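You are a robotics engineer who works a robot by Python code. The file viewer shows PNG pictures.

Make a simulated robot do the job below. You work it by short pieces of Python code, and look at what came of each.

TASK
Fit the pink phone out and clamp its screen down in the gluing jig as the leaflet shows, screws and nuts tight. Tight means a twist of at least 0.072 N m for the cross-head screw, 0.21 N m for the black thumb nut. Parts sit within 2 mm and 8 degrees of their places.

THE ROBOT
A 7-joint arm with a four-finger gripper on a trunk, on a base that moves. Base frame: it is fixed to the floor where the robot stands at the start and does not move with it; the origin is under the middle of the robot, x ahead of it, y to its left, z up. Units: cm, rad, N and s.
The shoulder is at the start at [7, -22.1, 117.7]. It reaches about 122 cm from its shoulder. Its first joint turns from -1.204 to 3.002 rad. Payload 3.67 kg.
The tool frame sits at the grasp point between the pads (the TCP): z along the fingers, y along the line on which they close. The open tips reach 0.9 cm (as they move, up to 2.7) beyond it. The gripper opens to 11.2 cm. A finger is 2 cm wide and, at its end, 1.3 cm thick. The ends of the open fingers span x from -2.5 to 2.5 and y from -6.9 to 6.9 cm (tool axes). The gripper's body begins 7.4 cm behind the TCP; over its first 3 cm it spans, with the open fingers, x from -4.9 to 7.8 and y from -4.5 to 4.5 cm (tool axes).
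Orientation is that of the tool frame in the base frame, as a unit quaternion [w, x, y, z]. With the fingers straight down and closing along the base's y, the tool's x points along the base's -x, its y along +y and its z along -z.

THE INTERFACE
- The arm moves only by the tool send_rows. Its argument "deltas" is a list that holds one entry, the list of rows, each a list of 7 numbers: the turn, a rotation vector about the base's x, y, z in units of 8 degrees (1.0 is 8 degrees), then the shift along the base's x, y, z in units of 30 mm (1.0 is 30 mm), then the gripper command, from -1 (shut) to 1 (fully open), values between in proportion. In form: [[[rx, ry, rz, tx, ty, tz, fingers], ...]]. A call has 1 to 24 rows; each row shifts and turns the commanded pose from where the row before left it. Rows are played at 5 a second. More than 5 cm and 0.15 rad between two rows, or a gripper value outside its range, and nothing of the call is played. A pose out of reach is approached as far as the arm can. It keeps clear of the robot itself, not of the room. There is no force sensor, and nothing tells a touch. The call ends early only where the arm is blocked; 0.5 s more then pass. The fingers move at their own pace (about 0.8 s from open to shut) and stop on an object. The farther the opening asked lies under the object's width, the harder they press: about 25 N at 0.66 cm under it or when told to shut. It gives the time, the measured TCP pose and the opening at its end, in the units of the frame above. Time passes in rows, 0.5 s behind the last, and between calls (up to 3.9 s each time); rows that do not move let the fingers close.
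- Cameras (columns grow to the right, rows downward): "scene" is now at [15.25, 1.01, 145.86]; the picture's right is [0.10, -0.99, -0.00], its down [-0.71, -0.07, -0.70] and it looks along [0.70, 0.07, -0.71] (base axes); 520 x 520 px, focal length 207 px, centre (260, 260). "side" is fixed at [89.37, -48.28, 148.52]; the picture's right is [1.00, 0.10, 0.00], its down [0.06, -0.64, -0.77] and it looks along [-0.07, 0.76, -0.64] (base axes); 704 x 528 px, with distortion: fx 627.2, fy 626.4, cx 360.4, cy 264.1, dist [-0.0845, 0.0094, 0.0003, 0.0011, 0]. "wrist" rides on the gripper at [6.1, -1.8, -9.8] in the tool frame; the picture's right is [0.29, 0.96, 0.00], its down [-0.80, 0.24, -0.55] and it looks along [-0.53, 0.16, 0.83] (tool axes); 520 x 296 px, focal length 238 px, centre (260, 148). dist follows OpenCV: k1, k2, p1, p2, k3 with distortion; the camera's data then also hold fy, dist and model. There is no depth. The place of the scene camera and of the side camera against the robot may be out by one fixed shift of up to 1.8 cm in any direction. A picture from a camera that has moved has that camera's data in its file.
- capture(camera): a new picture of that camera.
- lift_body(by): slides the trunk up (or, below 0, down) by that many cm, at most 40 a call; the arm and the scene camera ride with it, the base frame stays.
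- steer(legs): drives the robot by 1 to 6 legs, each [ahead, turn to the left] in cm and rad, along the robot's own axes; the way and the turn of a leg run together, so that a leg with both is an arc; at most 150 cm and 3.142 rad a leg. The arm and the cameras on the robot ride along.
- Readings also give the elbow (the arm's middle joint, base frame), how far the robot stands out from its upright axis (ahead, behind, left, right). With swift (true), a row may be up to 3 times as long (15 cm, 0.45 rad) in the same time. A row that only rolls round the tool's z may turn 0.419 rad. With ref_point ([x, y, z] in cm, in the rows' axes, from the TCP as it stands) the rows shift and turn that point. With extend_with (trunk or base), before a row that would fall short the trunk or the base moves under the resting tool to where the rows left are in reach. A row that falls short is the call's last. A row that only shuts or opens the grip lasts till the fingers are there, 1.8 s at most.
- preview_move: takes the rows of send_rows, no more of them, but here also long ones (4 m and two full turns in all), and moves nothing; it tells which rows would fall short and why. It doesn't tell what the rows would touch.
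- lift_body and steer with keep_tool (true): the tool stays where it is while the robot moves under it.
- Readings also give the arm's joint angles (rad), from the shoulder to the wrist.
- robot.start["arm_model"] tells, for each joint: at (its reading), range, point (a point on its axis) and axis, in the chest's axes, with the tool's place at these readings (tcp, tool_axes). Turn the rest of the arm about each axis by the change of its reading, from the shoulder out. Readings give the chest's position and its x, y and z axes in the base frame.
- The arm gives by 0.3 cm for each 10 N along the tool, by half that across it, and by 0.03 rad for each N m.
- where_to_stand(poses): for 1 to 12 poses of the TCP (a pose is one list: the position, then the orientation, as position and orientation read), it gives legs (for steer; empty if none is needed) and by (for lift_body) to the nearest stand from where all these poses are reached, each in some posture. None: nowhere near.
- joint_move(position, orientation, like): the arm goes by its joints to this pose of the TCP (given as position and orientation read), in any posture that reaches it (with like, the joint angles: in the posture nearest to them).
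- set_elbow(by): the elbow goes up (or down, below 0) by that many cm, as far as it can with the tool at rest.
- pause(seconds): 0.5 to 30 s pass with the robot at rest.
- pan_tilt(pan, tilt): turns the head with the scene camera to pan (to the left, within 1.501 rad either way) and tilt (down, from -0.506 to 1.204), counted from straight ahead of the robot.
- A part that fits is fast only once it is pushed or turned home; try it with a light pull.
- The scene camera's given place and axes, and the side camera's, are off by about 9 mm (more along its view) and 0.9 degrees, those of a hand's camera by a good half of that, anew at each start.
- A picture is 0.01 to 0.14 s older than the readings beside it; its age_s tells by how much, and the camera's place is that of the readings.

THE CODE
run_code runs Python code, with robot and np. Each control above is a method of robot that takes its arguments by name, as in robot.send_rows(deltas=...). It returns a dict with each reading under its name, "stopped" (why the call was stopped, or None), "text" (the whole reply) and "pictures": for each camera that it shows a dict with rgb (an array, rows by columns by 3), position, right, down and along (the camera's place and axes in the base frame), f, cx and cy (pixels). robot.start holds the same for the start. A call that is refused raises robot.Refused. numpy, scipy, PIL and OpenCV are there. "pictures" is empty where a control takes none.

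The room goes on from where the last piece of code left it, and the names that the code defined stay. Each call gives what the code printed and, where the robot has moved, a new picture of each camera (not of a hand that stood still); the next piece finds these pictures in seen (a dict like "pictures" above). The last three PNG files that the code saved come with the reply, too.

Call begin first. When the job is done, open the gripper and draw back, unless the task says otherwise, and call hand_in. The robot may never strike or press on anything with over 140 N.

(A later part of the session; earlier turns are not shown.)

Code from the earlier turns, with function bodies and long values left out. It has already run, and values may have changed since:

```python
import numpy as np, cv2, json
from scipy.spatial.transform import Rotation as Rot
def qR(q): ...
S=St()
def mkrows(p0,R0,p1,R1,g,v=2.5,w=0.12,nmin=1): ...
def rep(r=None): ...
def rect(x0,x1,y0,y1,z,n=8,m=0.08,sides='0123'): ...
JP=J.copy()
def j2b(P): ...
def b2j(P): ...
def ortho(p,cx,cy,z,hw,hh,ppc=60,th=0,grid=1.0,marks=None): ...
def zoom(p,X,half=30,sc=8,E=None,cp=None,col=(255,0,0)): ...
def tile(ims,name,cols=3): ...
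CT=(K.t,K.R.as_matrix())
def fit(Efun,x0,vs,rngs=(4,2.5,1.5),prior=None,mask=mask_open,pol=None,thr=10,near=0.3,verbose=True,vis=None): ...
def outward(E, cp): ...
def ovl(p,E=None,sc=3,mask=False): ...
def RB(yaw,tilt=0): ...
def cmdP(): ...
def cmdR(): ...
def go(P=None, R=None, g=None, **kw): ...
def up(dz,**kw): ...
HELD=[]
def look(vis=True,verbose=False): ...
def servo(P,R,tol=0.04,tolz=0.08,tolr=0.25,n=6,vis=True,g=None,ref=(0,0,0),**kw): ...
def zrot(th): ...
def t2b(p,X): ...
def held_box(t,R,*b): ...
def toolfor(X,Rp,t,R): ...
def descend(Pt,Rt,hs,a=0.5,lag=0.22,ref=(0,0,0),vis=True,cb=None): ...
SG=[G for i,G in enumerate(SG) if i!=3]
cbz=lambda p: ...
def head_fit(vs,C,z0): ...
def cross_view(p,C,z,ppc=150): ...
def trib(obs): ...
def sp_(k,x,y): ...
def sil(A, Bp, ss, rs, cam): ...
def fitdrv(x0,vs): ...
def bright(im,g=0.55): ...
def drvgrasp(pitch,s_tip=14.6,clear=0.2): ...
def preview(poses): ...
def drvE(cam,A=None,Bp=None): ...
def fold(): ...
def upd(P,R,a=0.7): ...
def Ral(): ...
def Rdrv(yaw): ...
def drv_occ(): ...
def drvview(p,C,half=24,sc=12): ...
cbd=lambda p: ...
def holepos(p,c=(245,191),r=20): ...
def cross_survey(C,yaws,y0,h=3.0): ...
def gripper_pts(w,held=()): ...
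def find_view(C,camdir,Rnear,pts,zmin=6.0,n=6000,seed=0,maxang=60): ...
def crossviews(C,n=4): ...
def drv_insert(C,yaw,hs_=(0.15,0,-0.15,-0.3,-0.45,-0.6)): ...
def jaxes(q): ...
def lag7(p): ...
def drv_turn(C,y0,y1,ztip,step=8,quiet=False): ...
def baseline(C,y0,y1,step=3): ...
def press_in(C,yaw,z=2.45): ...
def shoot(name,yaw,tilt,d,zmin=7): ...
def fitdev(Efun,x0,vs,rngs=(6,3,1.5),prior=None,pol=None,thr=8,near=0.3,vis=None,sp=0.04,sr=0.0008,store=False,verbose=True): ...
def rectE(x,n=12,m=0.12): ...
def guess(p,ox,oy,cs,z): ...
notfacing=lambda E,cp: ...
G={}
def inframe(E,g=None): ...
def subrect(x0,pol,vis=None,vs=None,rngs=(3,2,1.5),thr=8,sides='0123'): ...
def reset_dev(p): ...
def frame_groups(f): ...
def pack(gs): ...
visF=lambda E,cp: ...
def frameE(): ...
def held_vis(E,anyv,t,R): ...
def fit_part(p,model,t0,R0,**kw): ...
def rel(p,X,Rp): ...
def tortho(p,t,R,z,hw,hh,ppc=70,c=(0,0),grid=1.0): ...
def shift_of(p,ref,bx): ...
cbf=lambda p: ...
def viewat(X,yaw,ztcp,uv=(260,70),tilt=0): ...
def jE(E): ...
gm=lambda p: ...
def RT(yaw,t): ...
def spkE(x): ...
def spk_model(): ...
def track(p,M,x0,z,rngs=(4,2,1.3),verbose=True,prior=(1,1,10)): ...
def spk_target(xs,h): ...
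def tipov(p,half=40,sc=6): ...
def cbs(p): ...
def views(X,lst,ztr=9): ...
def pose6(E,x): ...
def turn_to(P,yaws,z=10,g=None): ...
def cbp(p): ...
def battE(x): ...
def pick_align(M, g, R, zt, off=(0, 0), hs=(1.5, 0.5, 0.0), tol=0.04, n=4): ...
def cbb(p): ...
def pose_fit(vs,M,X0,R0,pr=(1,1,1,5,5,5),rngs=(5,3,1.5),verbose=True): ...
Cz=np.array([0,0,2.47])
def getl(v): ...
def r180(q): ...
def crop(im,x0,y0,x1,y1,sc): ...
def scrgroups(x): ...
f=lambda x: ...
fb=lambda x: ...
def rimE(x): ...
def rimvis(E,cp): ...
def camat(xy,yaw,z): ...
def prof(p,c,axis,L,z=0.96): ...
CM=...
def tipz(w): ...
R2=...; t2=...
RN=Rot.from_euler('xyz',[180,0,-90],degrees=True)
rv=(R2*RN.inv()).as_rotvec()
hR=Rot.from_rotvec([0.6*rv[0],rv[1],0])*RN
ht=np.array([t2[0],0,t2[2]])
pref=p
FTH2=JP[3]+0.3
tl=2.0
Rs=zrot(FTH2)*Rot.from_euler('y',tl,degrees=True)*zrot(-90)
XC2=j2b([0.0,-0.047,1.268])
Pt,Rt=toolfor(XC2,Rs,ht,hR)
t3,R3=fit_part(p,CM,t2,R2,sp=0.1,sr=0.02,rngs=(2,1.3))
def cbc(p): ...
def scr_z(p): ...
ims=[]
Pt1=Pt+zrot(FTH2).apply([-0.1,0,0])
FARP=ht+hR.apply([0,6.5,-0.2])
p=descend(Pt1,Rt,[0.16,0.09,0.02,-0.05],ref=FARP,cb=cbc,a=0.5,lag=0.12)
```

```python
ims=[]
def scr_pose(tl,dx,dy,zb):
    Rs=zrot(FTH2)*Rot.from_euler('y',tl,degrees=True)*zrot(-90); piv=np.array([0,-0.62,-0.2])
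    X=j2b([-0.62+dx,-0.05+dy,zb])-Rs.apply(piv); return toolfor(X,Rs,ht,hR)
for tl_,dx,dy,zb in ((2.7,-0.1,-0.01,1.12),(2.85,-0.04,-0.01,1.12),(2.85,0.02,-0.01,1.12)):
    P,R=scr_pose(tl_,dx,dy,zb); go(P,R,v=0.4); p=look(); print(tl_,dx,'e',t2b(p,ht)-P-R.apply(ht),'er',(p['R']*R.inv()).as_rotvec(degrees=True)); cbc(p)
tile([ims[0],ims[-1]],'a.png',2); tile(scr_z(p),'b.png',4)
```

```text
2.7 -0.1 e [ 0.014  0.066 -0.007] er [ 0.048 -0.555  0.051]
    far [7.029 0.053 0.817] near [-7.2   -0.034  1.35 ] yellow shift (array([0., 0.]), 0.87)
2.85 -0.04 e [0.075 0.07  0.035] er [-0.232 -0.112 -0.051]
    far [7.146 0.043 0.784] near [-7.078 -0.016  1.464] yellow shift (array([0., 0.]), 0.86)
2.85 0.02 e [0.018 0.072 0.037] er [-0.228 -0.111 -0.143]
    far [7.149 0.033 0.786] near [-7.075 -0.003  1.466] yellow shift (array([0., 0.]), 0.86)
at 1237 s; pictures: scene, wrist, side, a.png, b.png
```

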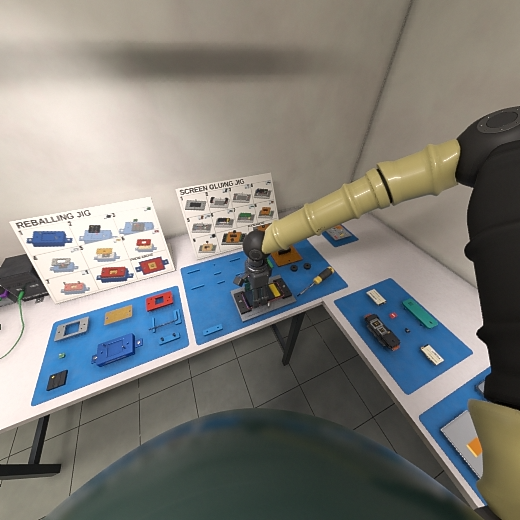

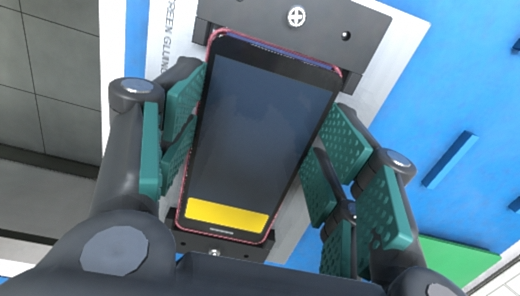

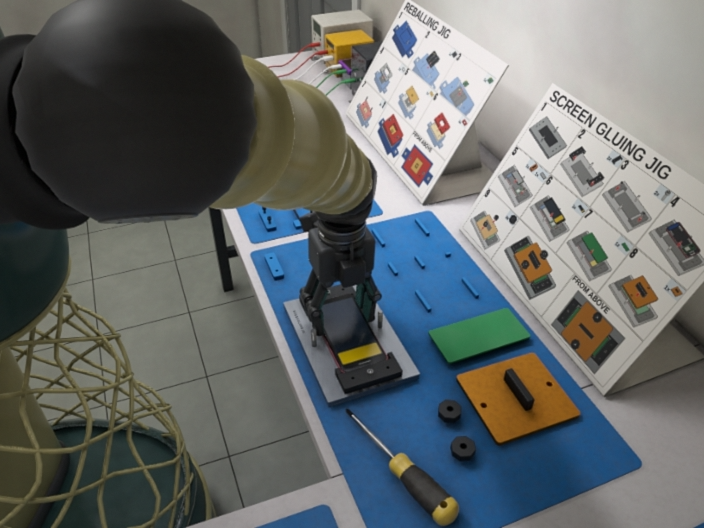

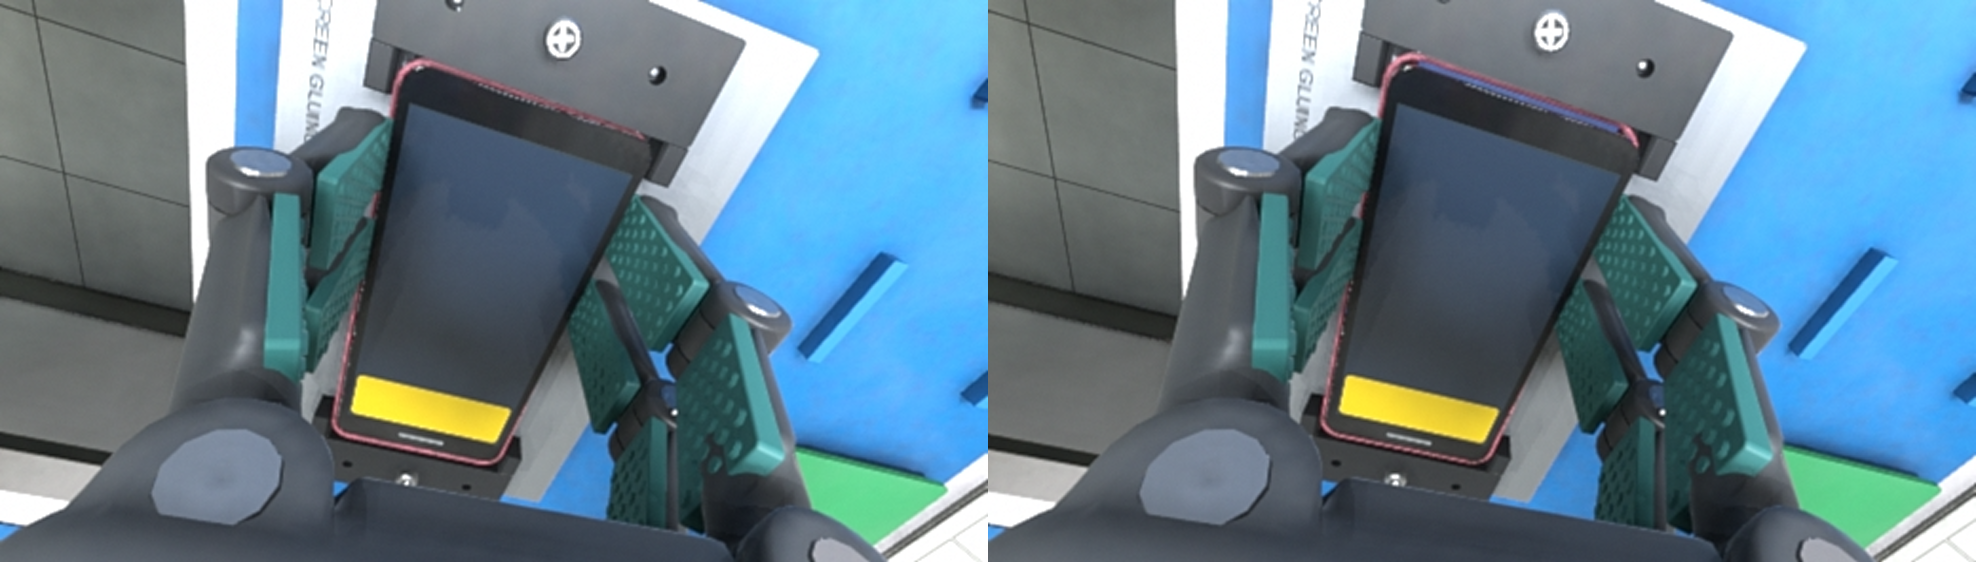

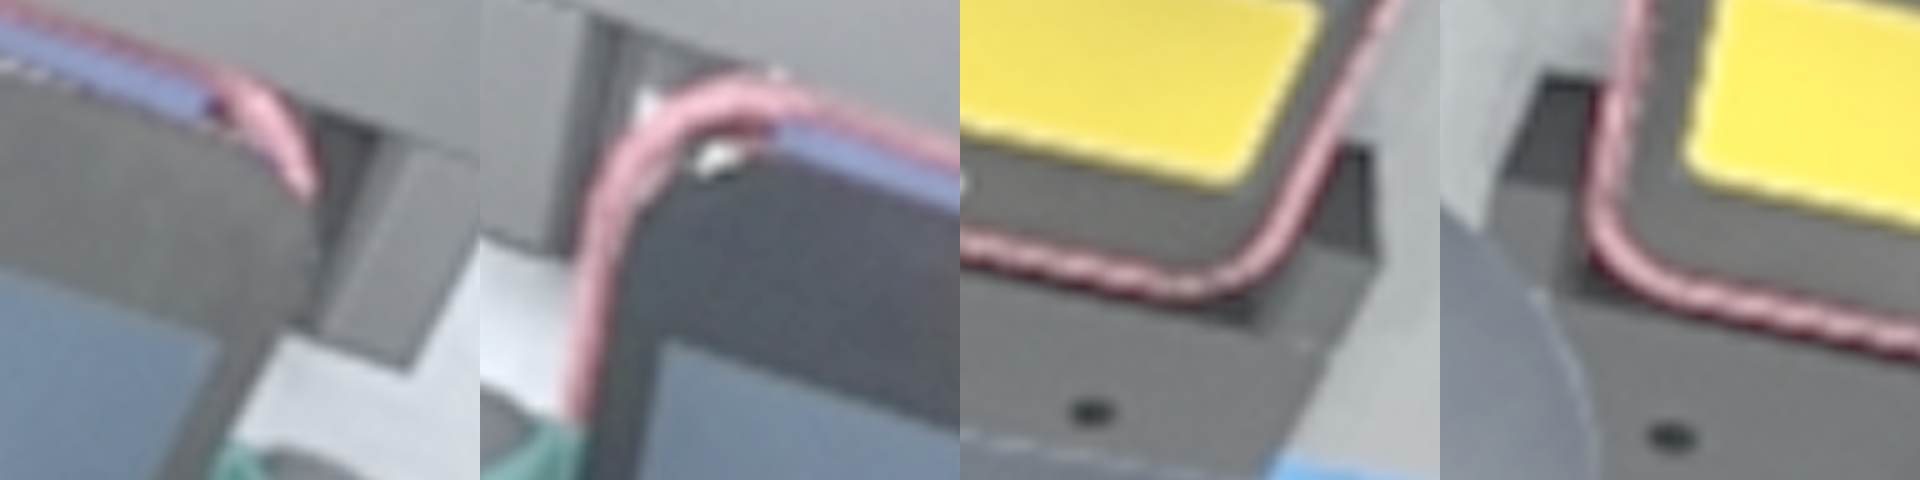

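```python
ims=[]
def ends(p): return b2j(t2b(p,ht+hR.apply([0,7.12,-0.2]))),b2j(t2b(p,ht+hR.apply([0,-7.12,-0.2])))
S.off[1]+=0.06
P,R=scr_pose(2.85,-0.03,0.0,1.11)
for i in range(8):
    go(P,R,v=0.4); p=look(); far,near=ends(p); ey=np.array([far[1]+0.01,near[1]+0.084]); print(i,far,near,ey)
    if abs(ey[1])<0.02 and abs(ey[0])<0.03 and far[0]>7.11 and far[2]<0.86: break
    S.off[1]+=0.6*ey.mean()
    if far[0]<7.11: S.off[0]-=0.6*(7.135-far[0])
    S.roff=zrot(0.5*np.degrees((ey[0]-ey[1])/14.2))*S.roff
cbc(p)
tile(ims,'a.png',2); tile(scr_z(p),'b.png',4)
```

```text
0 [7.103 0.04  0.778] [-7.12  -0.059  1.468] [0.05  0.025]
1 [ 7.094 -0.001  0.772] [-7.129 -0.106  1.474] [ 0.009 -0.022]
2 [ 7.087 -0.     0.771] [-7.135 -0.101  1.463] [ 0.01  -0.017]
3 [ 7.159 -0.006  0.709] [-7.061 -0.058  1.459] [0.004 0.026]
4 [ 7.161 -0.011  0.711] [-7.06  -0.059  1.459] [-0.001  0.025]
5 [ 7.158 -0.025  0.761] [-7.063 -0.056  1.492] [-0.015  0.028]
6 [ 7.14  -0.022  0.766] [-7.082 -0.106  1.479] [-0.012 -0.022]
7 [ 7.147 -0.019  0.738] [-7.073 -0.099  1.48 ] [-0.009 -0.015]
    far [ 7.147 -0.019  0.738] near [-7.073 -0.099  1.48 ] yellow shift (array([0., 0.]), 0.86)
at 1241 s; pictures: scene, wrist, side, a.png, b.png
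```

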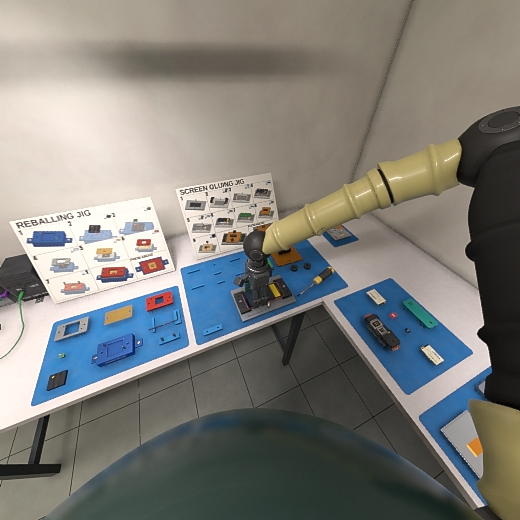

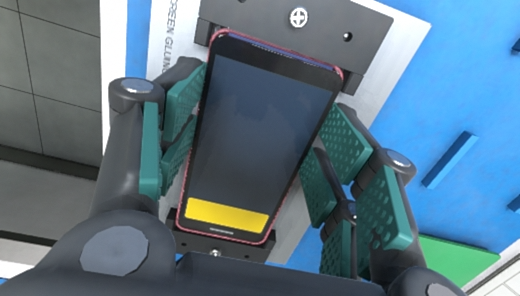

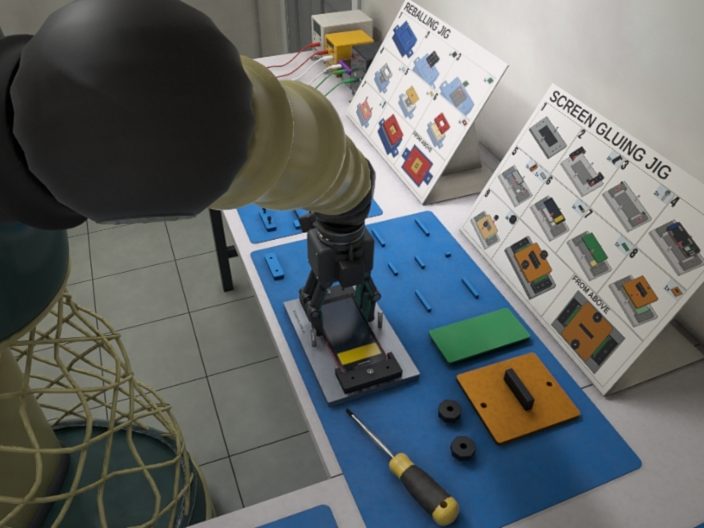

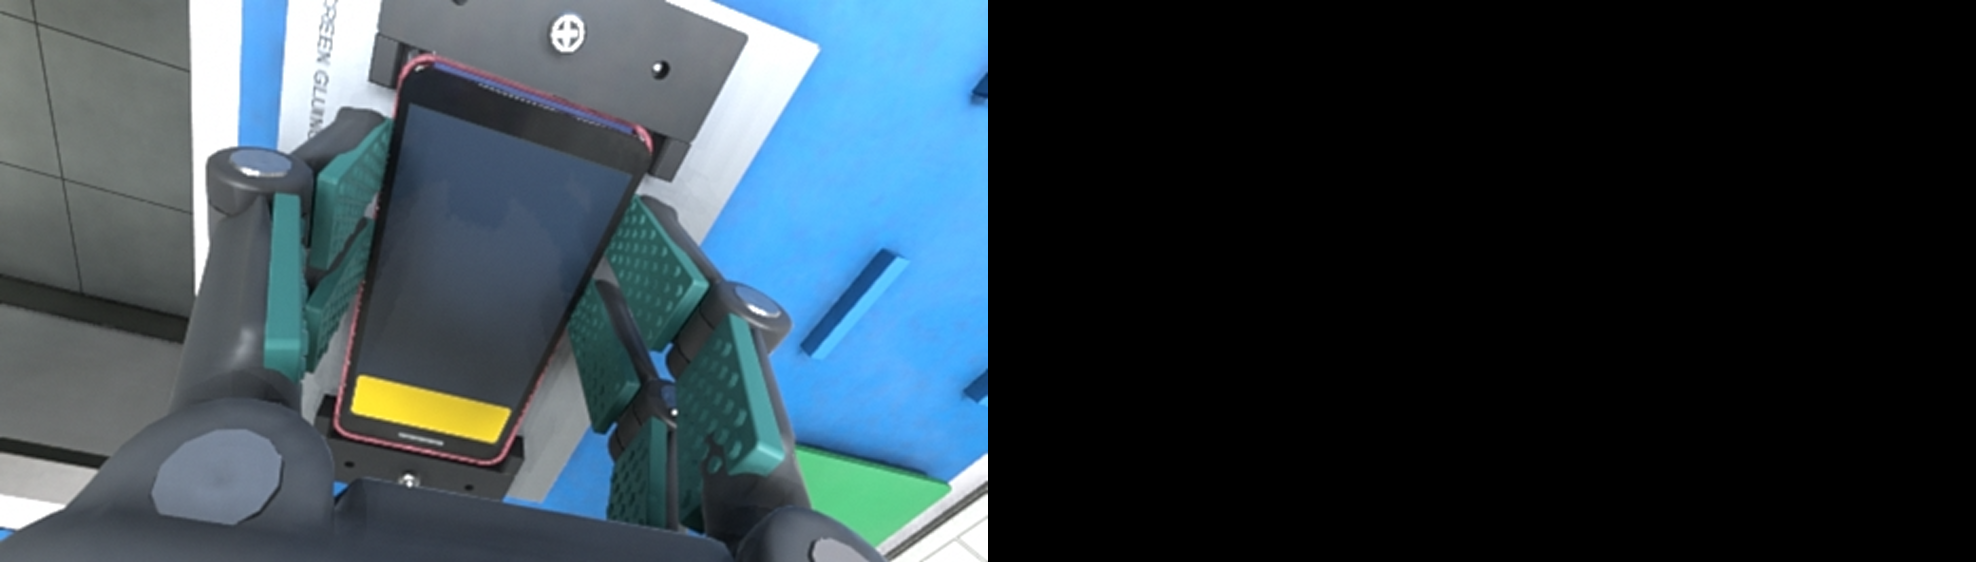

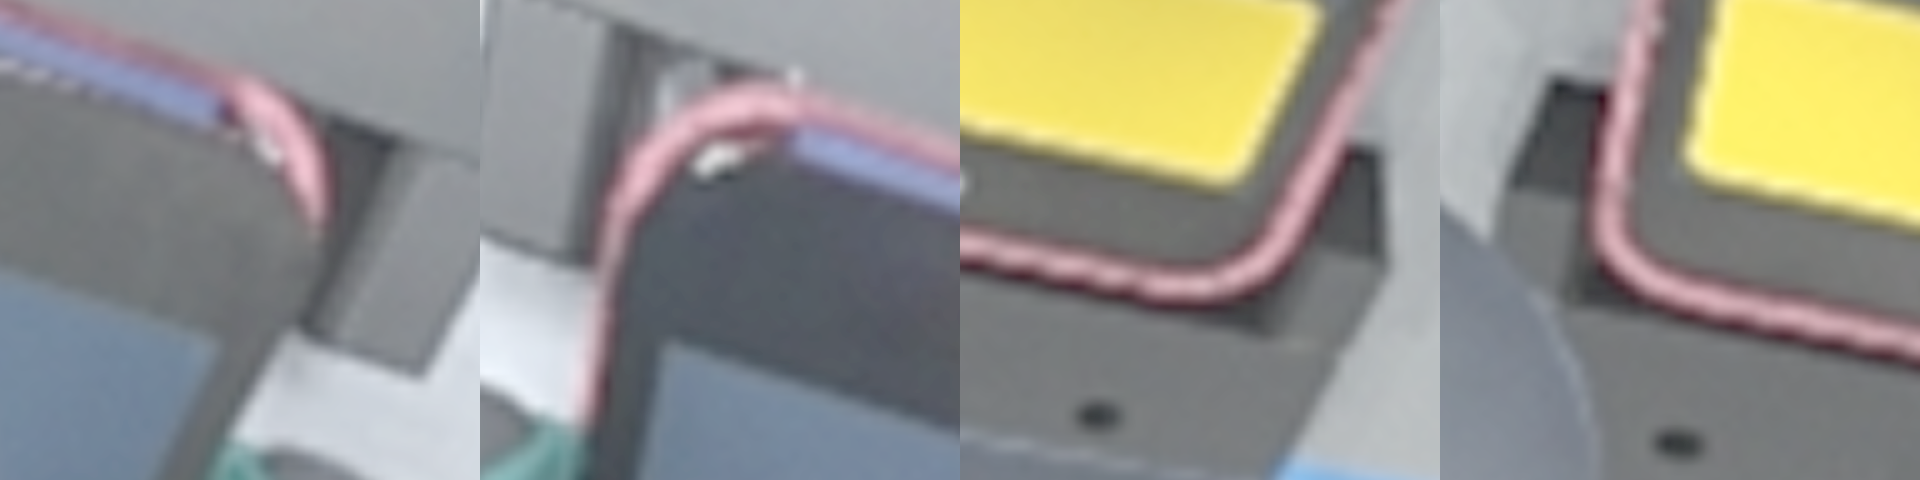

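```python
ims=[]
go(g=7.15,hold=3); p=look(); print(p['grip']); ims.append(ovl(p,None,1.9)); HELD[:]=[]
XC3=j2b([0,-0.047,0.95]); RC3=zrot(FTH2-90)
CY=pack([(rect(-2.981,2.981,3.651,5.818,0,10,0.15),[-.7,-.7,0.1],'any'),(rect(-3.38,3.38,-7.14,7.14,0,16,0.1),[.9,.2,.3],'any')])
up(1.5,v=0.5); p=look(); ims.append(ovl(p,None,1.9)); X,R,r=pose_fit([p],CY,XC3,RC3,rngs=(3,2,1.3)); print(b2j(X),r)
go(np.r_[cmdP()[:2],10],v=1.5); go(g=11.2,hold=2)
tile(ims,'a.png',2)
QV=views(j2b([0,0,0.95]),[(-90,(260,130),7.5),(0,(260,170),7.0),(-180,(260,170),7.0),(-270,(260,130),7.5)])
X,R,r=pose_fit(QV,CY,XC3,RC3,rngs=(3,2,1.3)); print(b2j(X),r)
tile([bright(ortho(q,*j2b([0,0,0.96]),8,4.2,60,JP[3],1)) for q in QV],'b.png',2)
```

```text
7.12
fit [-0.459  1.097  2.566 -0.348  0.561  0.013] n [104] med px 0.23
[-0.059 -0.083  1.079] [-0.348  0.561  0.013]
[101, 82, 71, 86]
fit [-0.387  1.098  2.427  0.199 -0.328  0.07 ] n [100, 92, 91, 73] med px 0.23
[ 0.012 -0.082  0.94 ] [ 0.199 -0.328  0.07 ]
at 1259 s; pictures: scene, wrist, side, a.png, b.png
```

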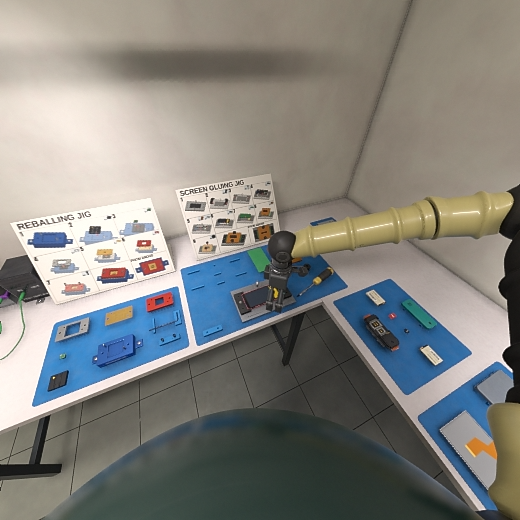

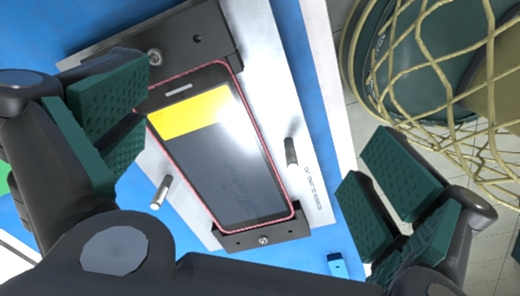

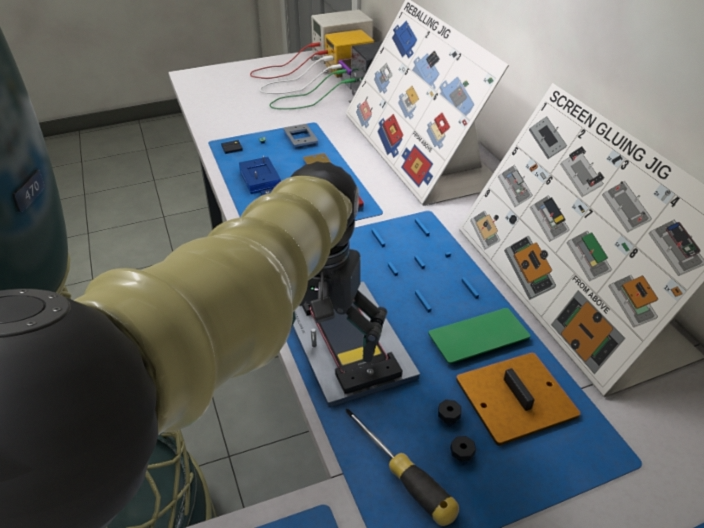

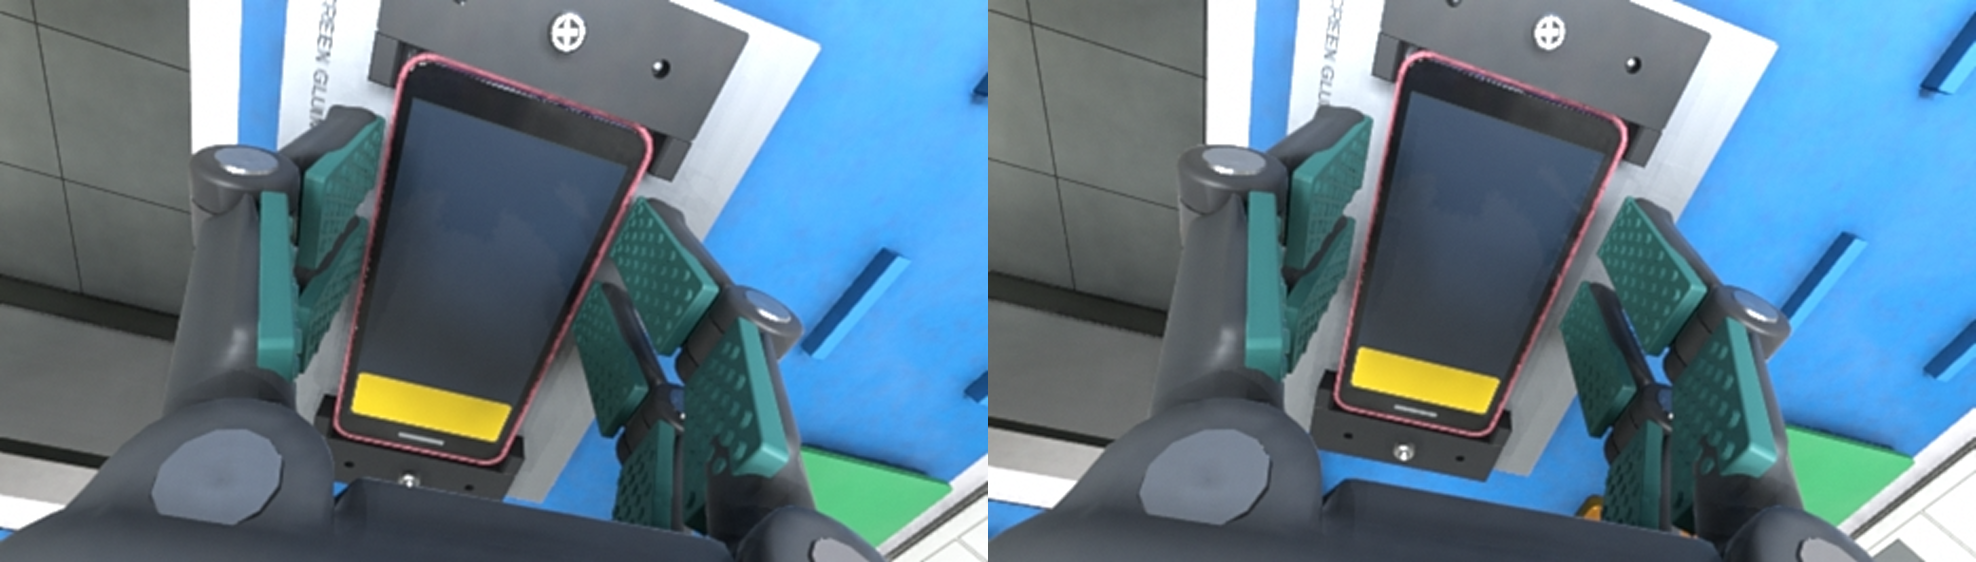

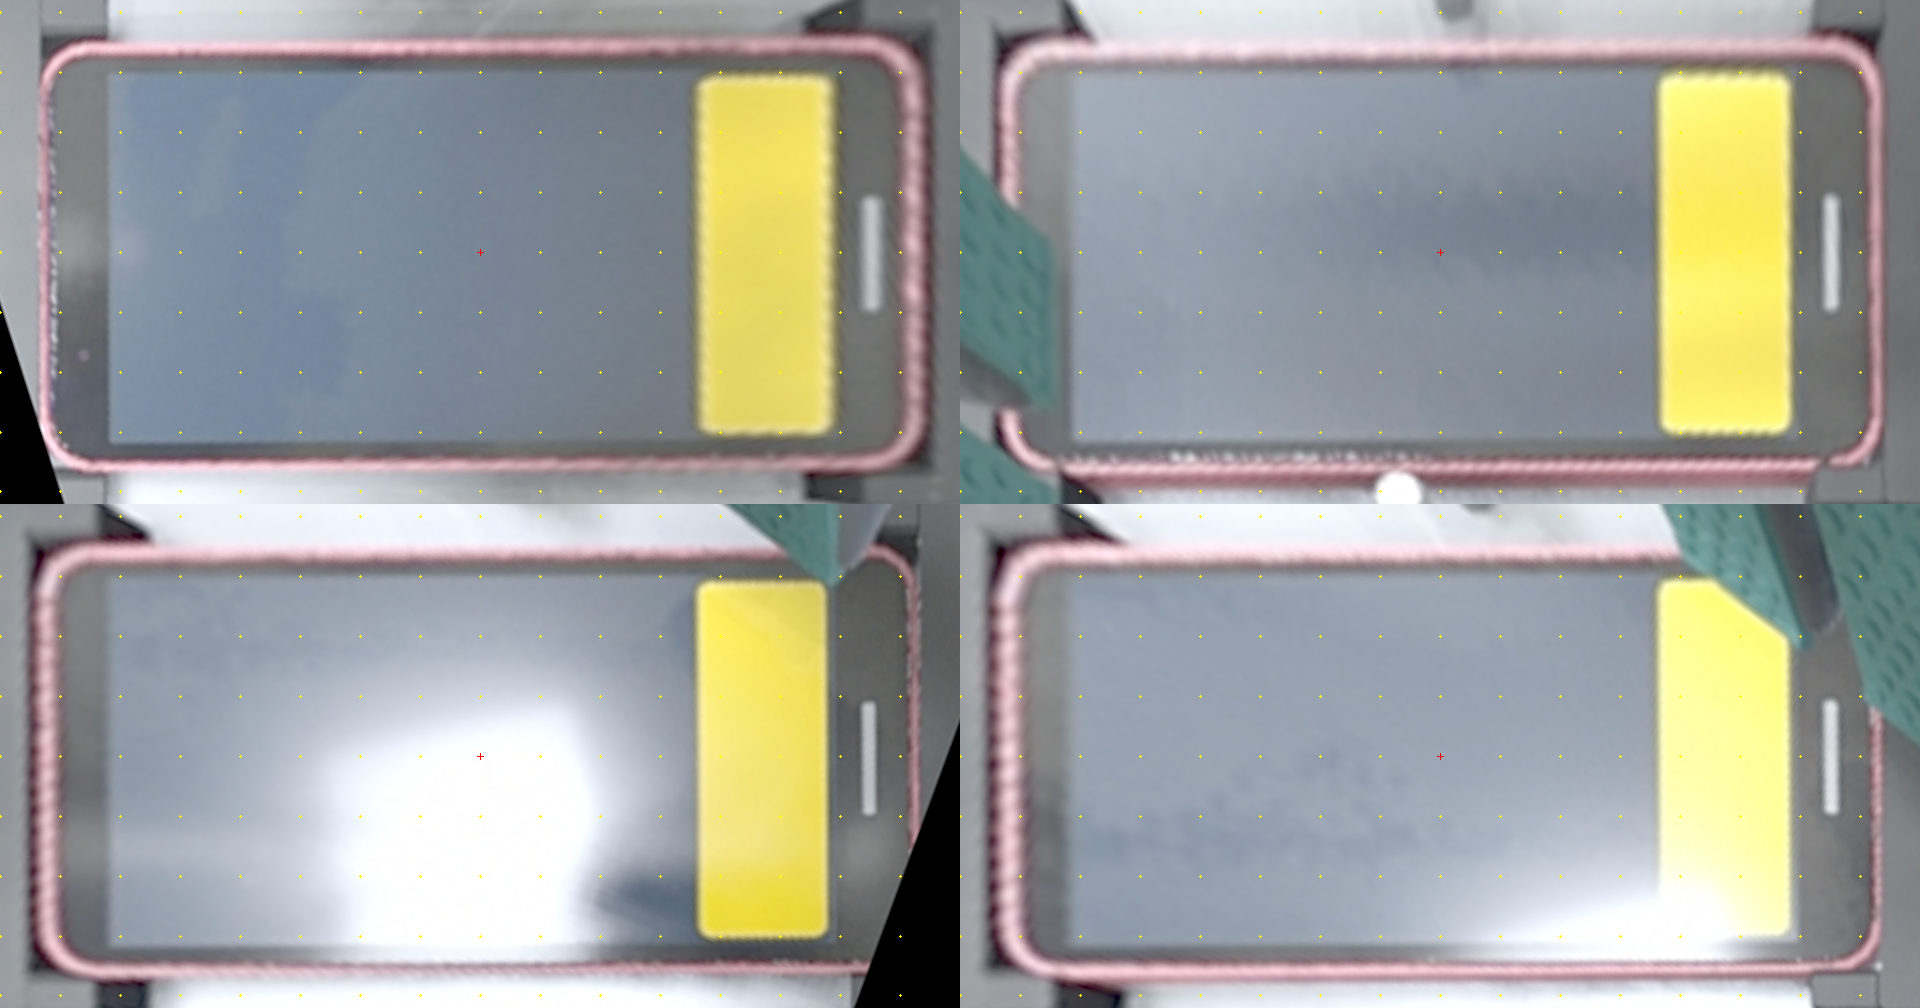

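```python
rep(); print(cmdP(),S.off,S.roff.as_rotvec(degrees=True))
def yawof(R): 
    x=R.apply([1,0,0]); x0=RB(0).apply([1,0,0]); return np.degrees(np.arctan2(x[1],x[0])-np.arctan2(x0[1],x0[0]))
print('cmd yaw',yawof(cmdR()),[ (round(yawof(q['R']),1),q['P'],q['q'][6]) for q in QV]); print(S.last['text'][:600])
```

```text
t 1258.5 b [ 3.125 -3.141  6.84 ] err [ 1.643 -5.025 -2.16 ] rerr [  0.052   0.    -11.486] grip 11.12 q [1.787, 0.536, 1.133, 2.112, 1.56, 1.194, -3.011]
[1.482 1.884 9.   ] [0. 0. 0.] [0. 0. 0.]
cmd yaw 63.212782593383615 [(np.float64(-90.0), array([-2.218,  0.555,  7.383]), np.float64(-0.539)), (np.float64(0.0), array([ 1.413, -4.146,  6.935]), np.float64(-2.08)), (np.float64(52.2), array([ 0.242, -0.93 ,  7.285]), np.float64(-3.005)), (np.float64(51.7), array([ 3.423, -3.961,  6.296]), np.float64(-3.007))]
clock: 1258.5
position: [80.65, 11.78, 86.84]
orientation: [0.002, -0.637, 0.771, -0.001]
grip_width: 11.12
joint angles: [1.787, 0.536, 1.133, 2.112, 1.56, 1.194, -3.011]
elbow: [74.13, -32.66, 126.64]
out of reach, approached as far as the arm can: row 1 (row 1: joint 7 at its end (1 is at the shoulder); short by 0.5 cm and 0.0 rad)
joints allow a turn about the tool's z of: [5.934, 0.0]
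trunk travel left (down, up): [-62.6, 21.4]
robot x, y, heading: [22.52, 14.76, -0.027]
stands out: [66.0, 28.0, 30.0, 54.8]
chest position: [22.96, 14.72, 118.05]
chest axes: [[0.9996, -0.0286, -0.0003], [0
at 1259 s; pictures: none, as the robot has not moved
```

```python
def play(rows,**kw):
    for i in range(0,len(rows),24):
        ch=[[float(x) for x in row] for row in rows[i:i+24]]
        r=robot.send_rows(deltas=[ch],**kw); S.last=r
        for row in ch:
            S.p=S.p+np.array(row[3:6])*3; S.R=Rot.from_rotvec(np.array(row[:3])*np.radians(8))*S.R; S.g=row[6]
        if r['stopped'] or 'out of reach' in r['text']:
            print('STOPPED',r['stopped'],r['text'][:700]); S.p=np.array(r['position'],float); S.R=qR(r['orientation']); raise RuntimeError('stopped')
    return r
_mk=mkrows
def mkrows(p0,R0,p1,R1,g,v=2.5,w=0.12,nmin=1):
    d=np.array(p1)-p0; rv=(R1*R0.inv()).as_rotvec(); q7=S.last['joint angles'][6]
    if np.linalg.norm(rv)>2.9: raise RuntimeError('ambiguous turn')
    n=int(max(nmin,np.ceil(np.linalg.norm(d)/v-1e-9),np.ceil(np.linalg.norm(rv)/w-1e-9)))
    return [list(rv/n/np.radians(8))+list(d/n/3.0)+[g] for _ in range(n)]
S.p=np.array(S.last['position'],float); S.R=qR(S.last['orientation']); S.off=np.zeros(3); S.roff=Rot.identity()
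go(cmdP()+[0,0,1.0],zrot(-13)*cmdR()); rep()
go(cmdP()+[0,0,2.0],zrot(-20)*cmdR()); rep()
p=look(); print(p['P'],cmdP(),yawof(p['R']),yawof(cmdR()))
```

```text
t 1259.3 b [ 3.126 -3.074  7.77 ] err [ 0.001  0.067 -0.07 ] rerr [ 0.115  0.152 -0.05 ] grip 11.12 q [1.805, 0.538, 1.143, 2.117, 1.581, 1.208, -2.787]
t 1260.4 b [ 3.009 -3.125  9.88 ] err [-0.116  0.015  0.04 ] rerr [-0.067  0.066 -0.482] grip 11.12 q [1.824, 0.541, 1.162, 2.119, 1.616, 1.227, -2.442]
[ 2.919 -3.037  9.733] [ 3.125 -3.141  9.84 ] 18.264387906661756 18.727229354764148
at 1260 s; pictures: scene, wrist, side
```

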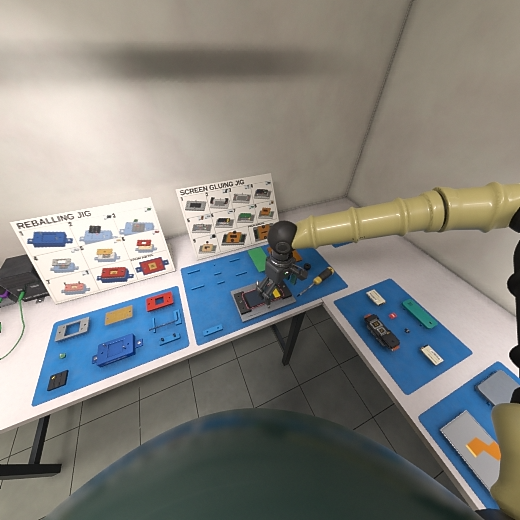

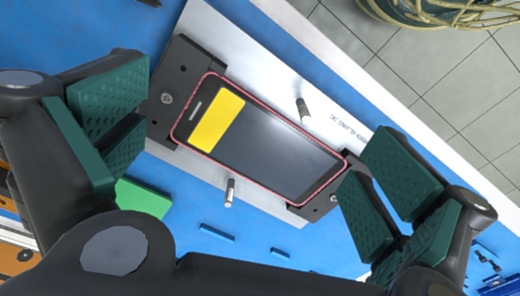

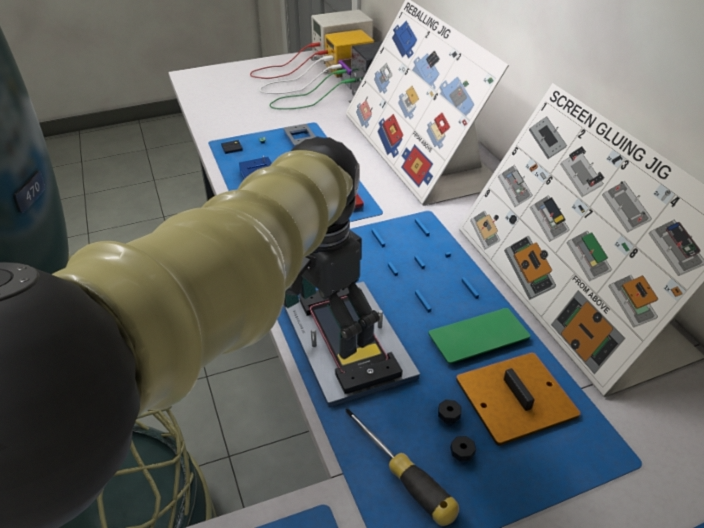

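```python
upd(p['P'],p['R'])
SGsh=SG.pop() if len(SG)==7 else None   # shield is now hidden
Rp=RB(-90+JP[3])
def press_at(xy,z,hs=(0.25,0.05,-0.1,-0.25,-0.38),R=None,ztr=9.5):
    R=Rp if R is None else R; Pp=j2b([*xy,z])-R.apply(Cz)
    go(np.r_[Pp[:2],ztr],R,g=0,hold=1); p=look(); upd(p['P'],p['R'])
    p=servo(Pp+[0,0,0.7],R,tol=0.1,tolr=0.3,n=4,ref=Cz,v=1.2)
    p=descend(Pp,R,hs,ref=Cz,cb=lambda p:print('    tip',b2j(t2b(p,Cz))),a=0.0,lag=0.28)
    go(Pp+[0,0,0.8],R,v=0.5); return p
press_at([-4,-0.05],0.95); press_at([4,-0.03],0.95,ztr=5.9)
go(np.r_[cmdP()[:2],10],v=1.5); go(g=11.2,hold=2)
print(G['green'])
```

```text
servo 1 OK P [-4.448  1.206  5.605] e [-0.047  0.061 -0.003] er [ 0.107 -0.05  -0.099] n 70 grip 0.0
h 0.25 e [ 0.014  0.036 -0.03 ] er [ 0.108 -0.038 -0.091] n 70 g 0.0
    tip [-3.986 -0.014  1.17 ]
h 0.05 e [-0.066  0.083  0.057] er [ 0.085 -0.026 -0.069] n 69 g 0.0
    tip [-4.067  0.033  1.057]
h -0.10 e [-0.036 -0.009  0.106] er [ 0.114 -0.047 -0.104] n 69 g 0.0
    tip [-4.036 -0.06   0.956]
h -0.25 e [-0.082  0.014  0.259] er [ 0.115 -0.037 -0.083] n 69 g 0.0
    tip [-4.082 -0.037  0.959]
h -0.38 e [-0.083  0.016  0.38 ] er [ 0.115 -0.039 -0.087] n 69 g 0.0
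    tip [-4.084 -0.034  0.95 ]
lag
servo 0 OK P [3.597 1.144 5.578] e [-0.008  0.008 -0.029] er [-0.123  0.086  0.204] n 29 grip 0.0
h 0.25 e [-0.068  0.051 -0.003] er [-0.214  0.037  0.188] n 28 g 0.0
    tip [3.932 0.021 1.197]
h 0.05 e [-0.036  0.033  0.097] er [-0.191  0.081  0.213] n 28 g 0.0
    tip [3.963 0.003 1.097]
h -0.10 e [-0.004  0.033  0.102] er [-0.18   0.099  0.212] n 28 g 0.0
    tip [3.995 0.003 0.952]
h -0.25 e [-0.035  0.008  0.255] er [-0.004  0.006  0.186] n 28 g 0.0
    tip [ 3.965 -0.022  0.955]
h -0.38 e [-0.032  0.007  0.366] er [-0.078  0.152  0.173] n 28 g 0.0
    tip [ 3.968 -0.023  0.936]
lag
[ 6.49  19.62   1.358 -0.288  3.434  7.032]
at 1277 s; pictures: scene, wrist, side
```

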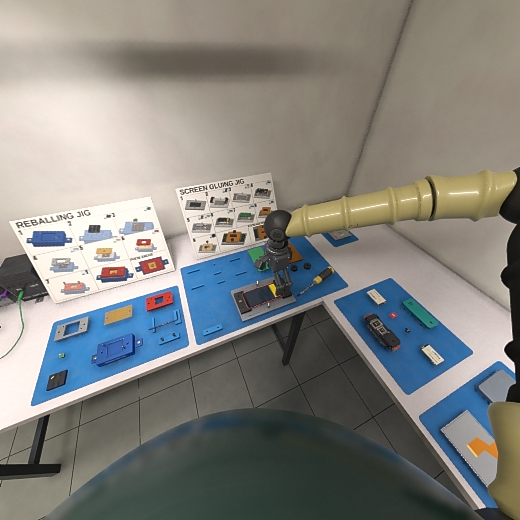

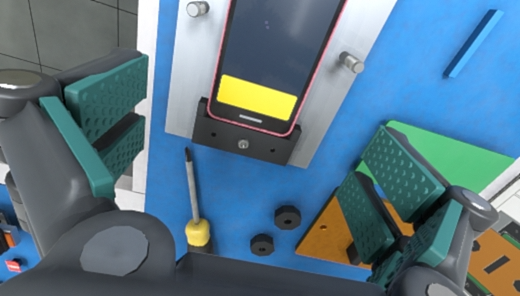

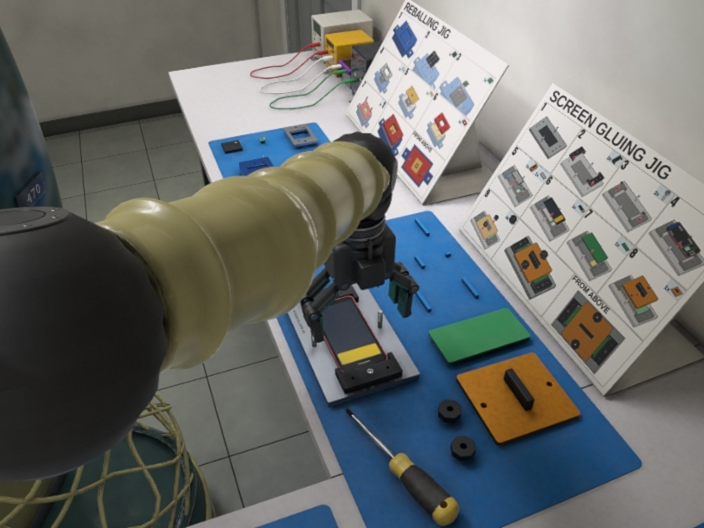

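```python
XG=np.array(G['green'][:3])
NV=views(XG,[(0,(260,130),7.5),(-90,(260,150),6.5),(-180,(260,130),7.5),(-270,(260,150),6.5)])
tile([ovl(q,None,1.9) for q in NV],'a.png',2)
gx=fitdev(lambda x:rectE(x,14,0.1),G['green'],NV,rngs=(3,2,1.3),pol=[0,-.3,.95],vis=lambda E,cp:outward(E,cp)<0.3,store=True); print(gx)
gb=fit(lambda x:rectE(np.r_[gx[:2],x[0],gx[3:]],14,0.1),[1.09],NV,rngs=(2,1.5),mask=gm,pol=[0,-.3,.95],vis=lambda E,cp:outward(E,cp)>2.5)
tile([bright(ortho(q,*gx[:3],4.1,8,60,gx[3],1),0.8) for q in NV],'b.png',4)
```

```text
[4, 2, 23, 24]
fit [ 6.511 19.692  1.256 -0.316  3.51   7.082] n [42, 28, 42, 31] med px 0.12
[ 6.511 19.692  1.256 -0.316  3.51   7.082]
fit [1.399] n [0, 14, 0, 0] med px 0.06
at 1295 s; pictures: scene, wrist, side, a.png, b.png
```

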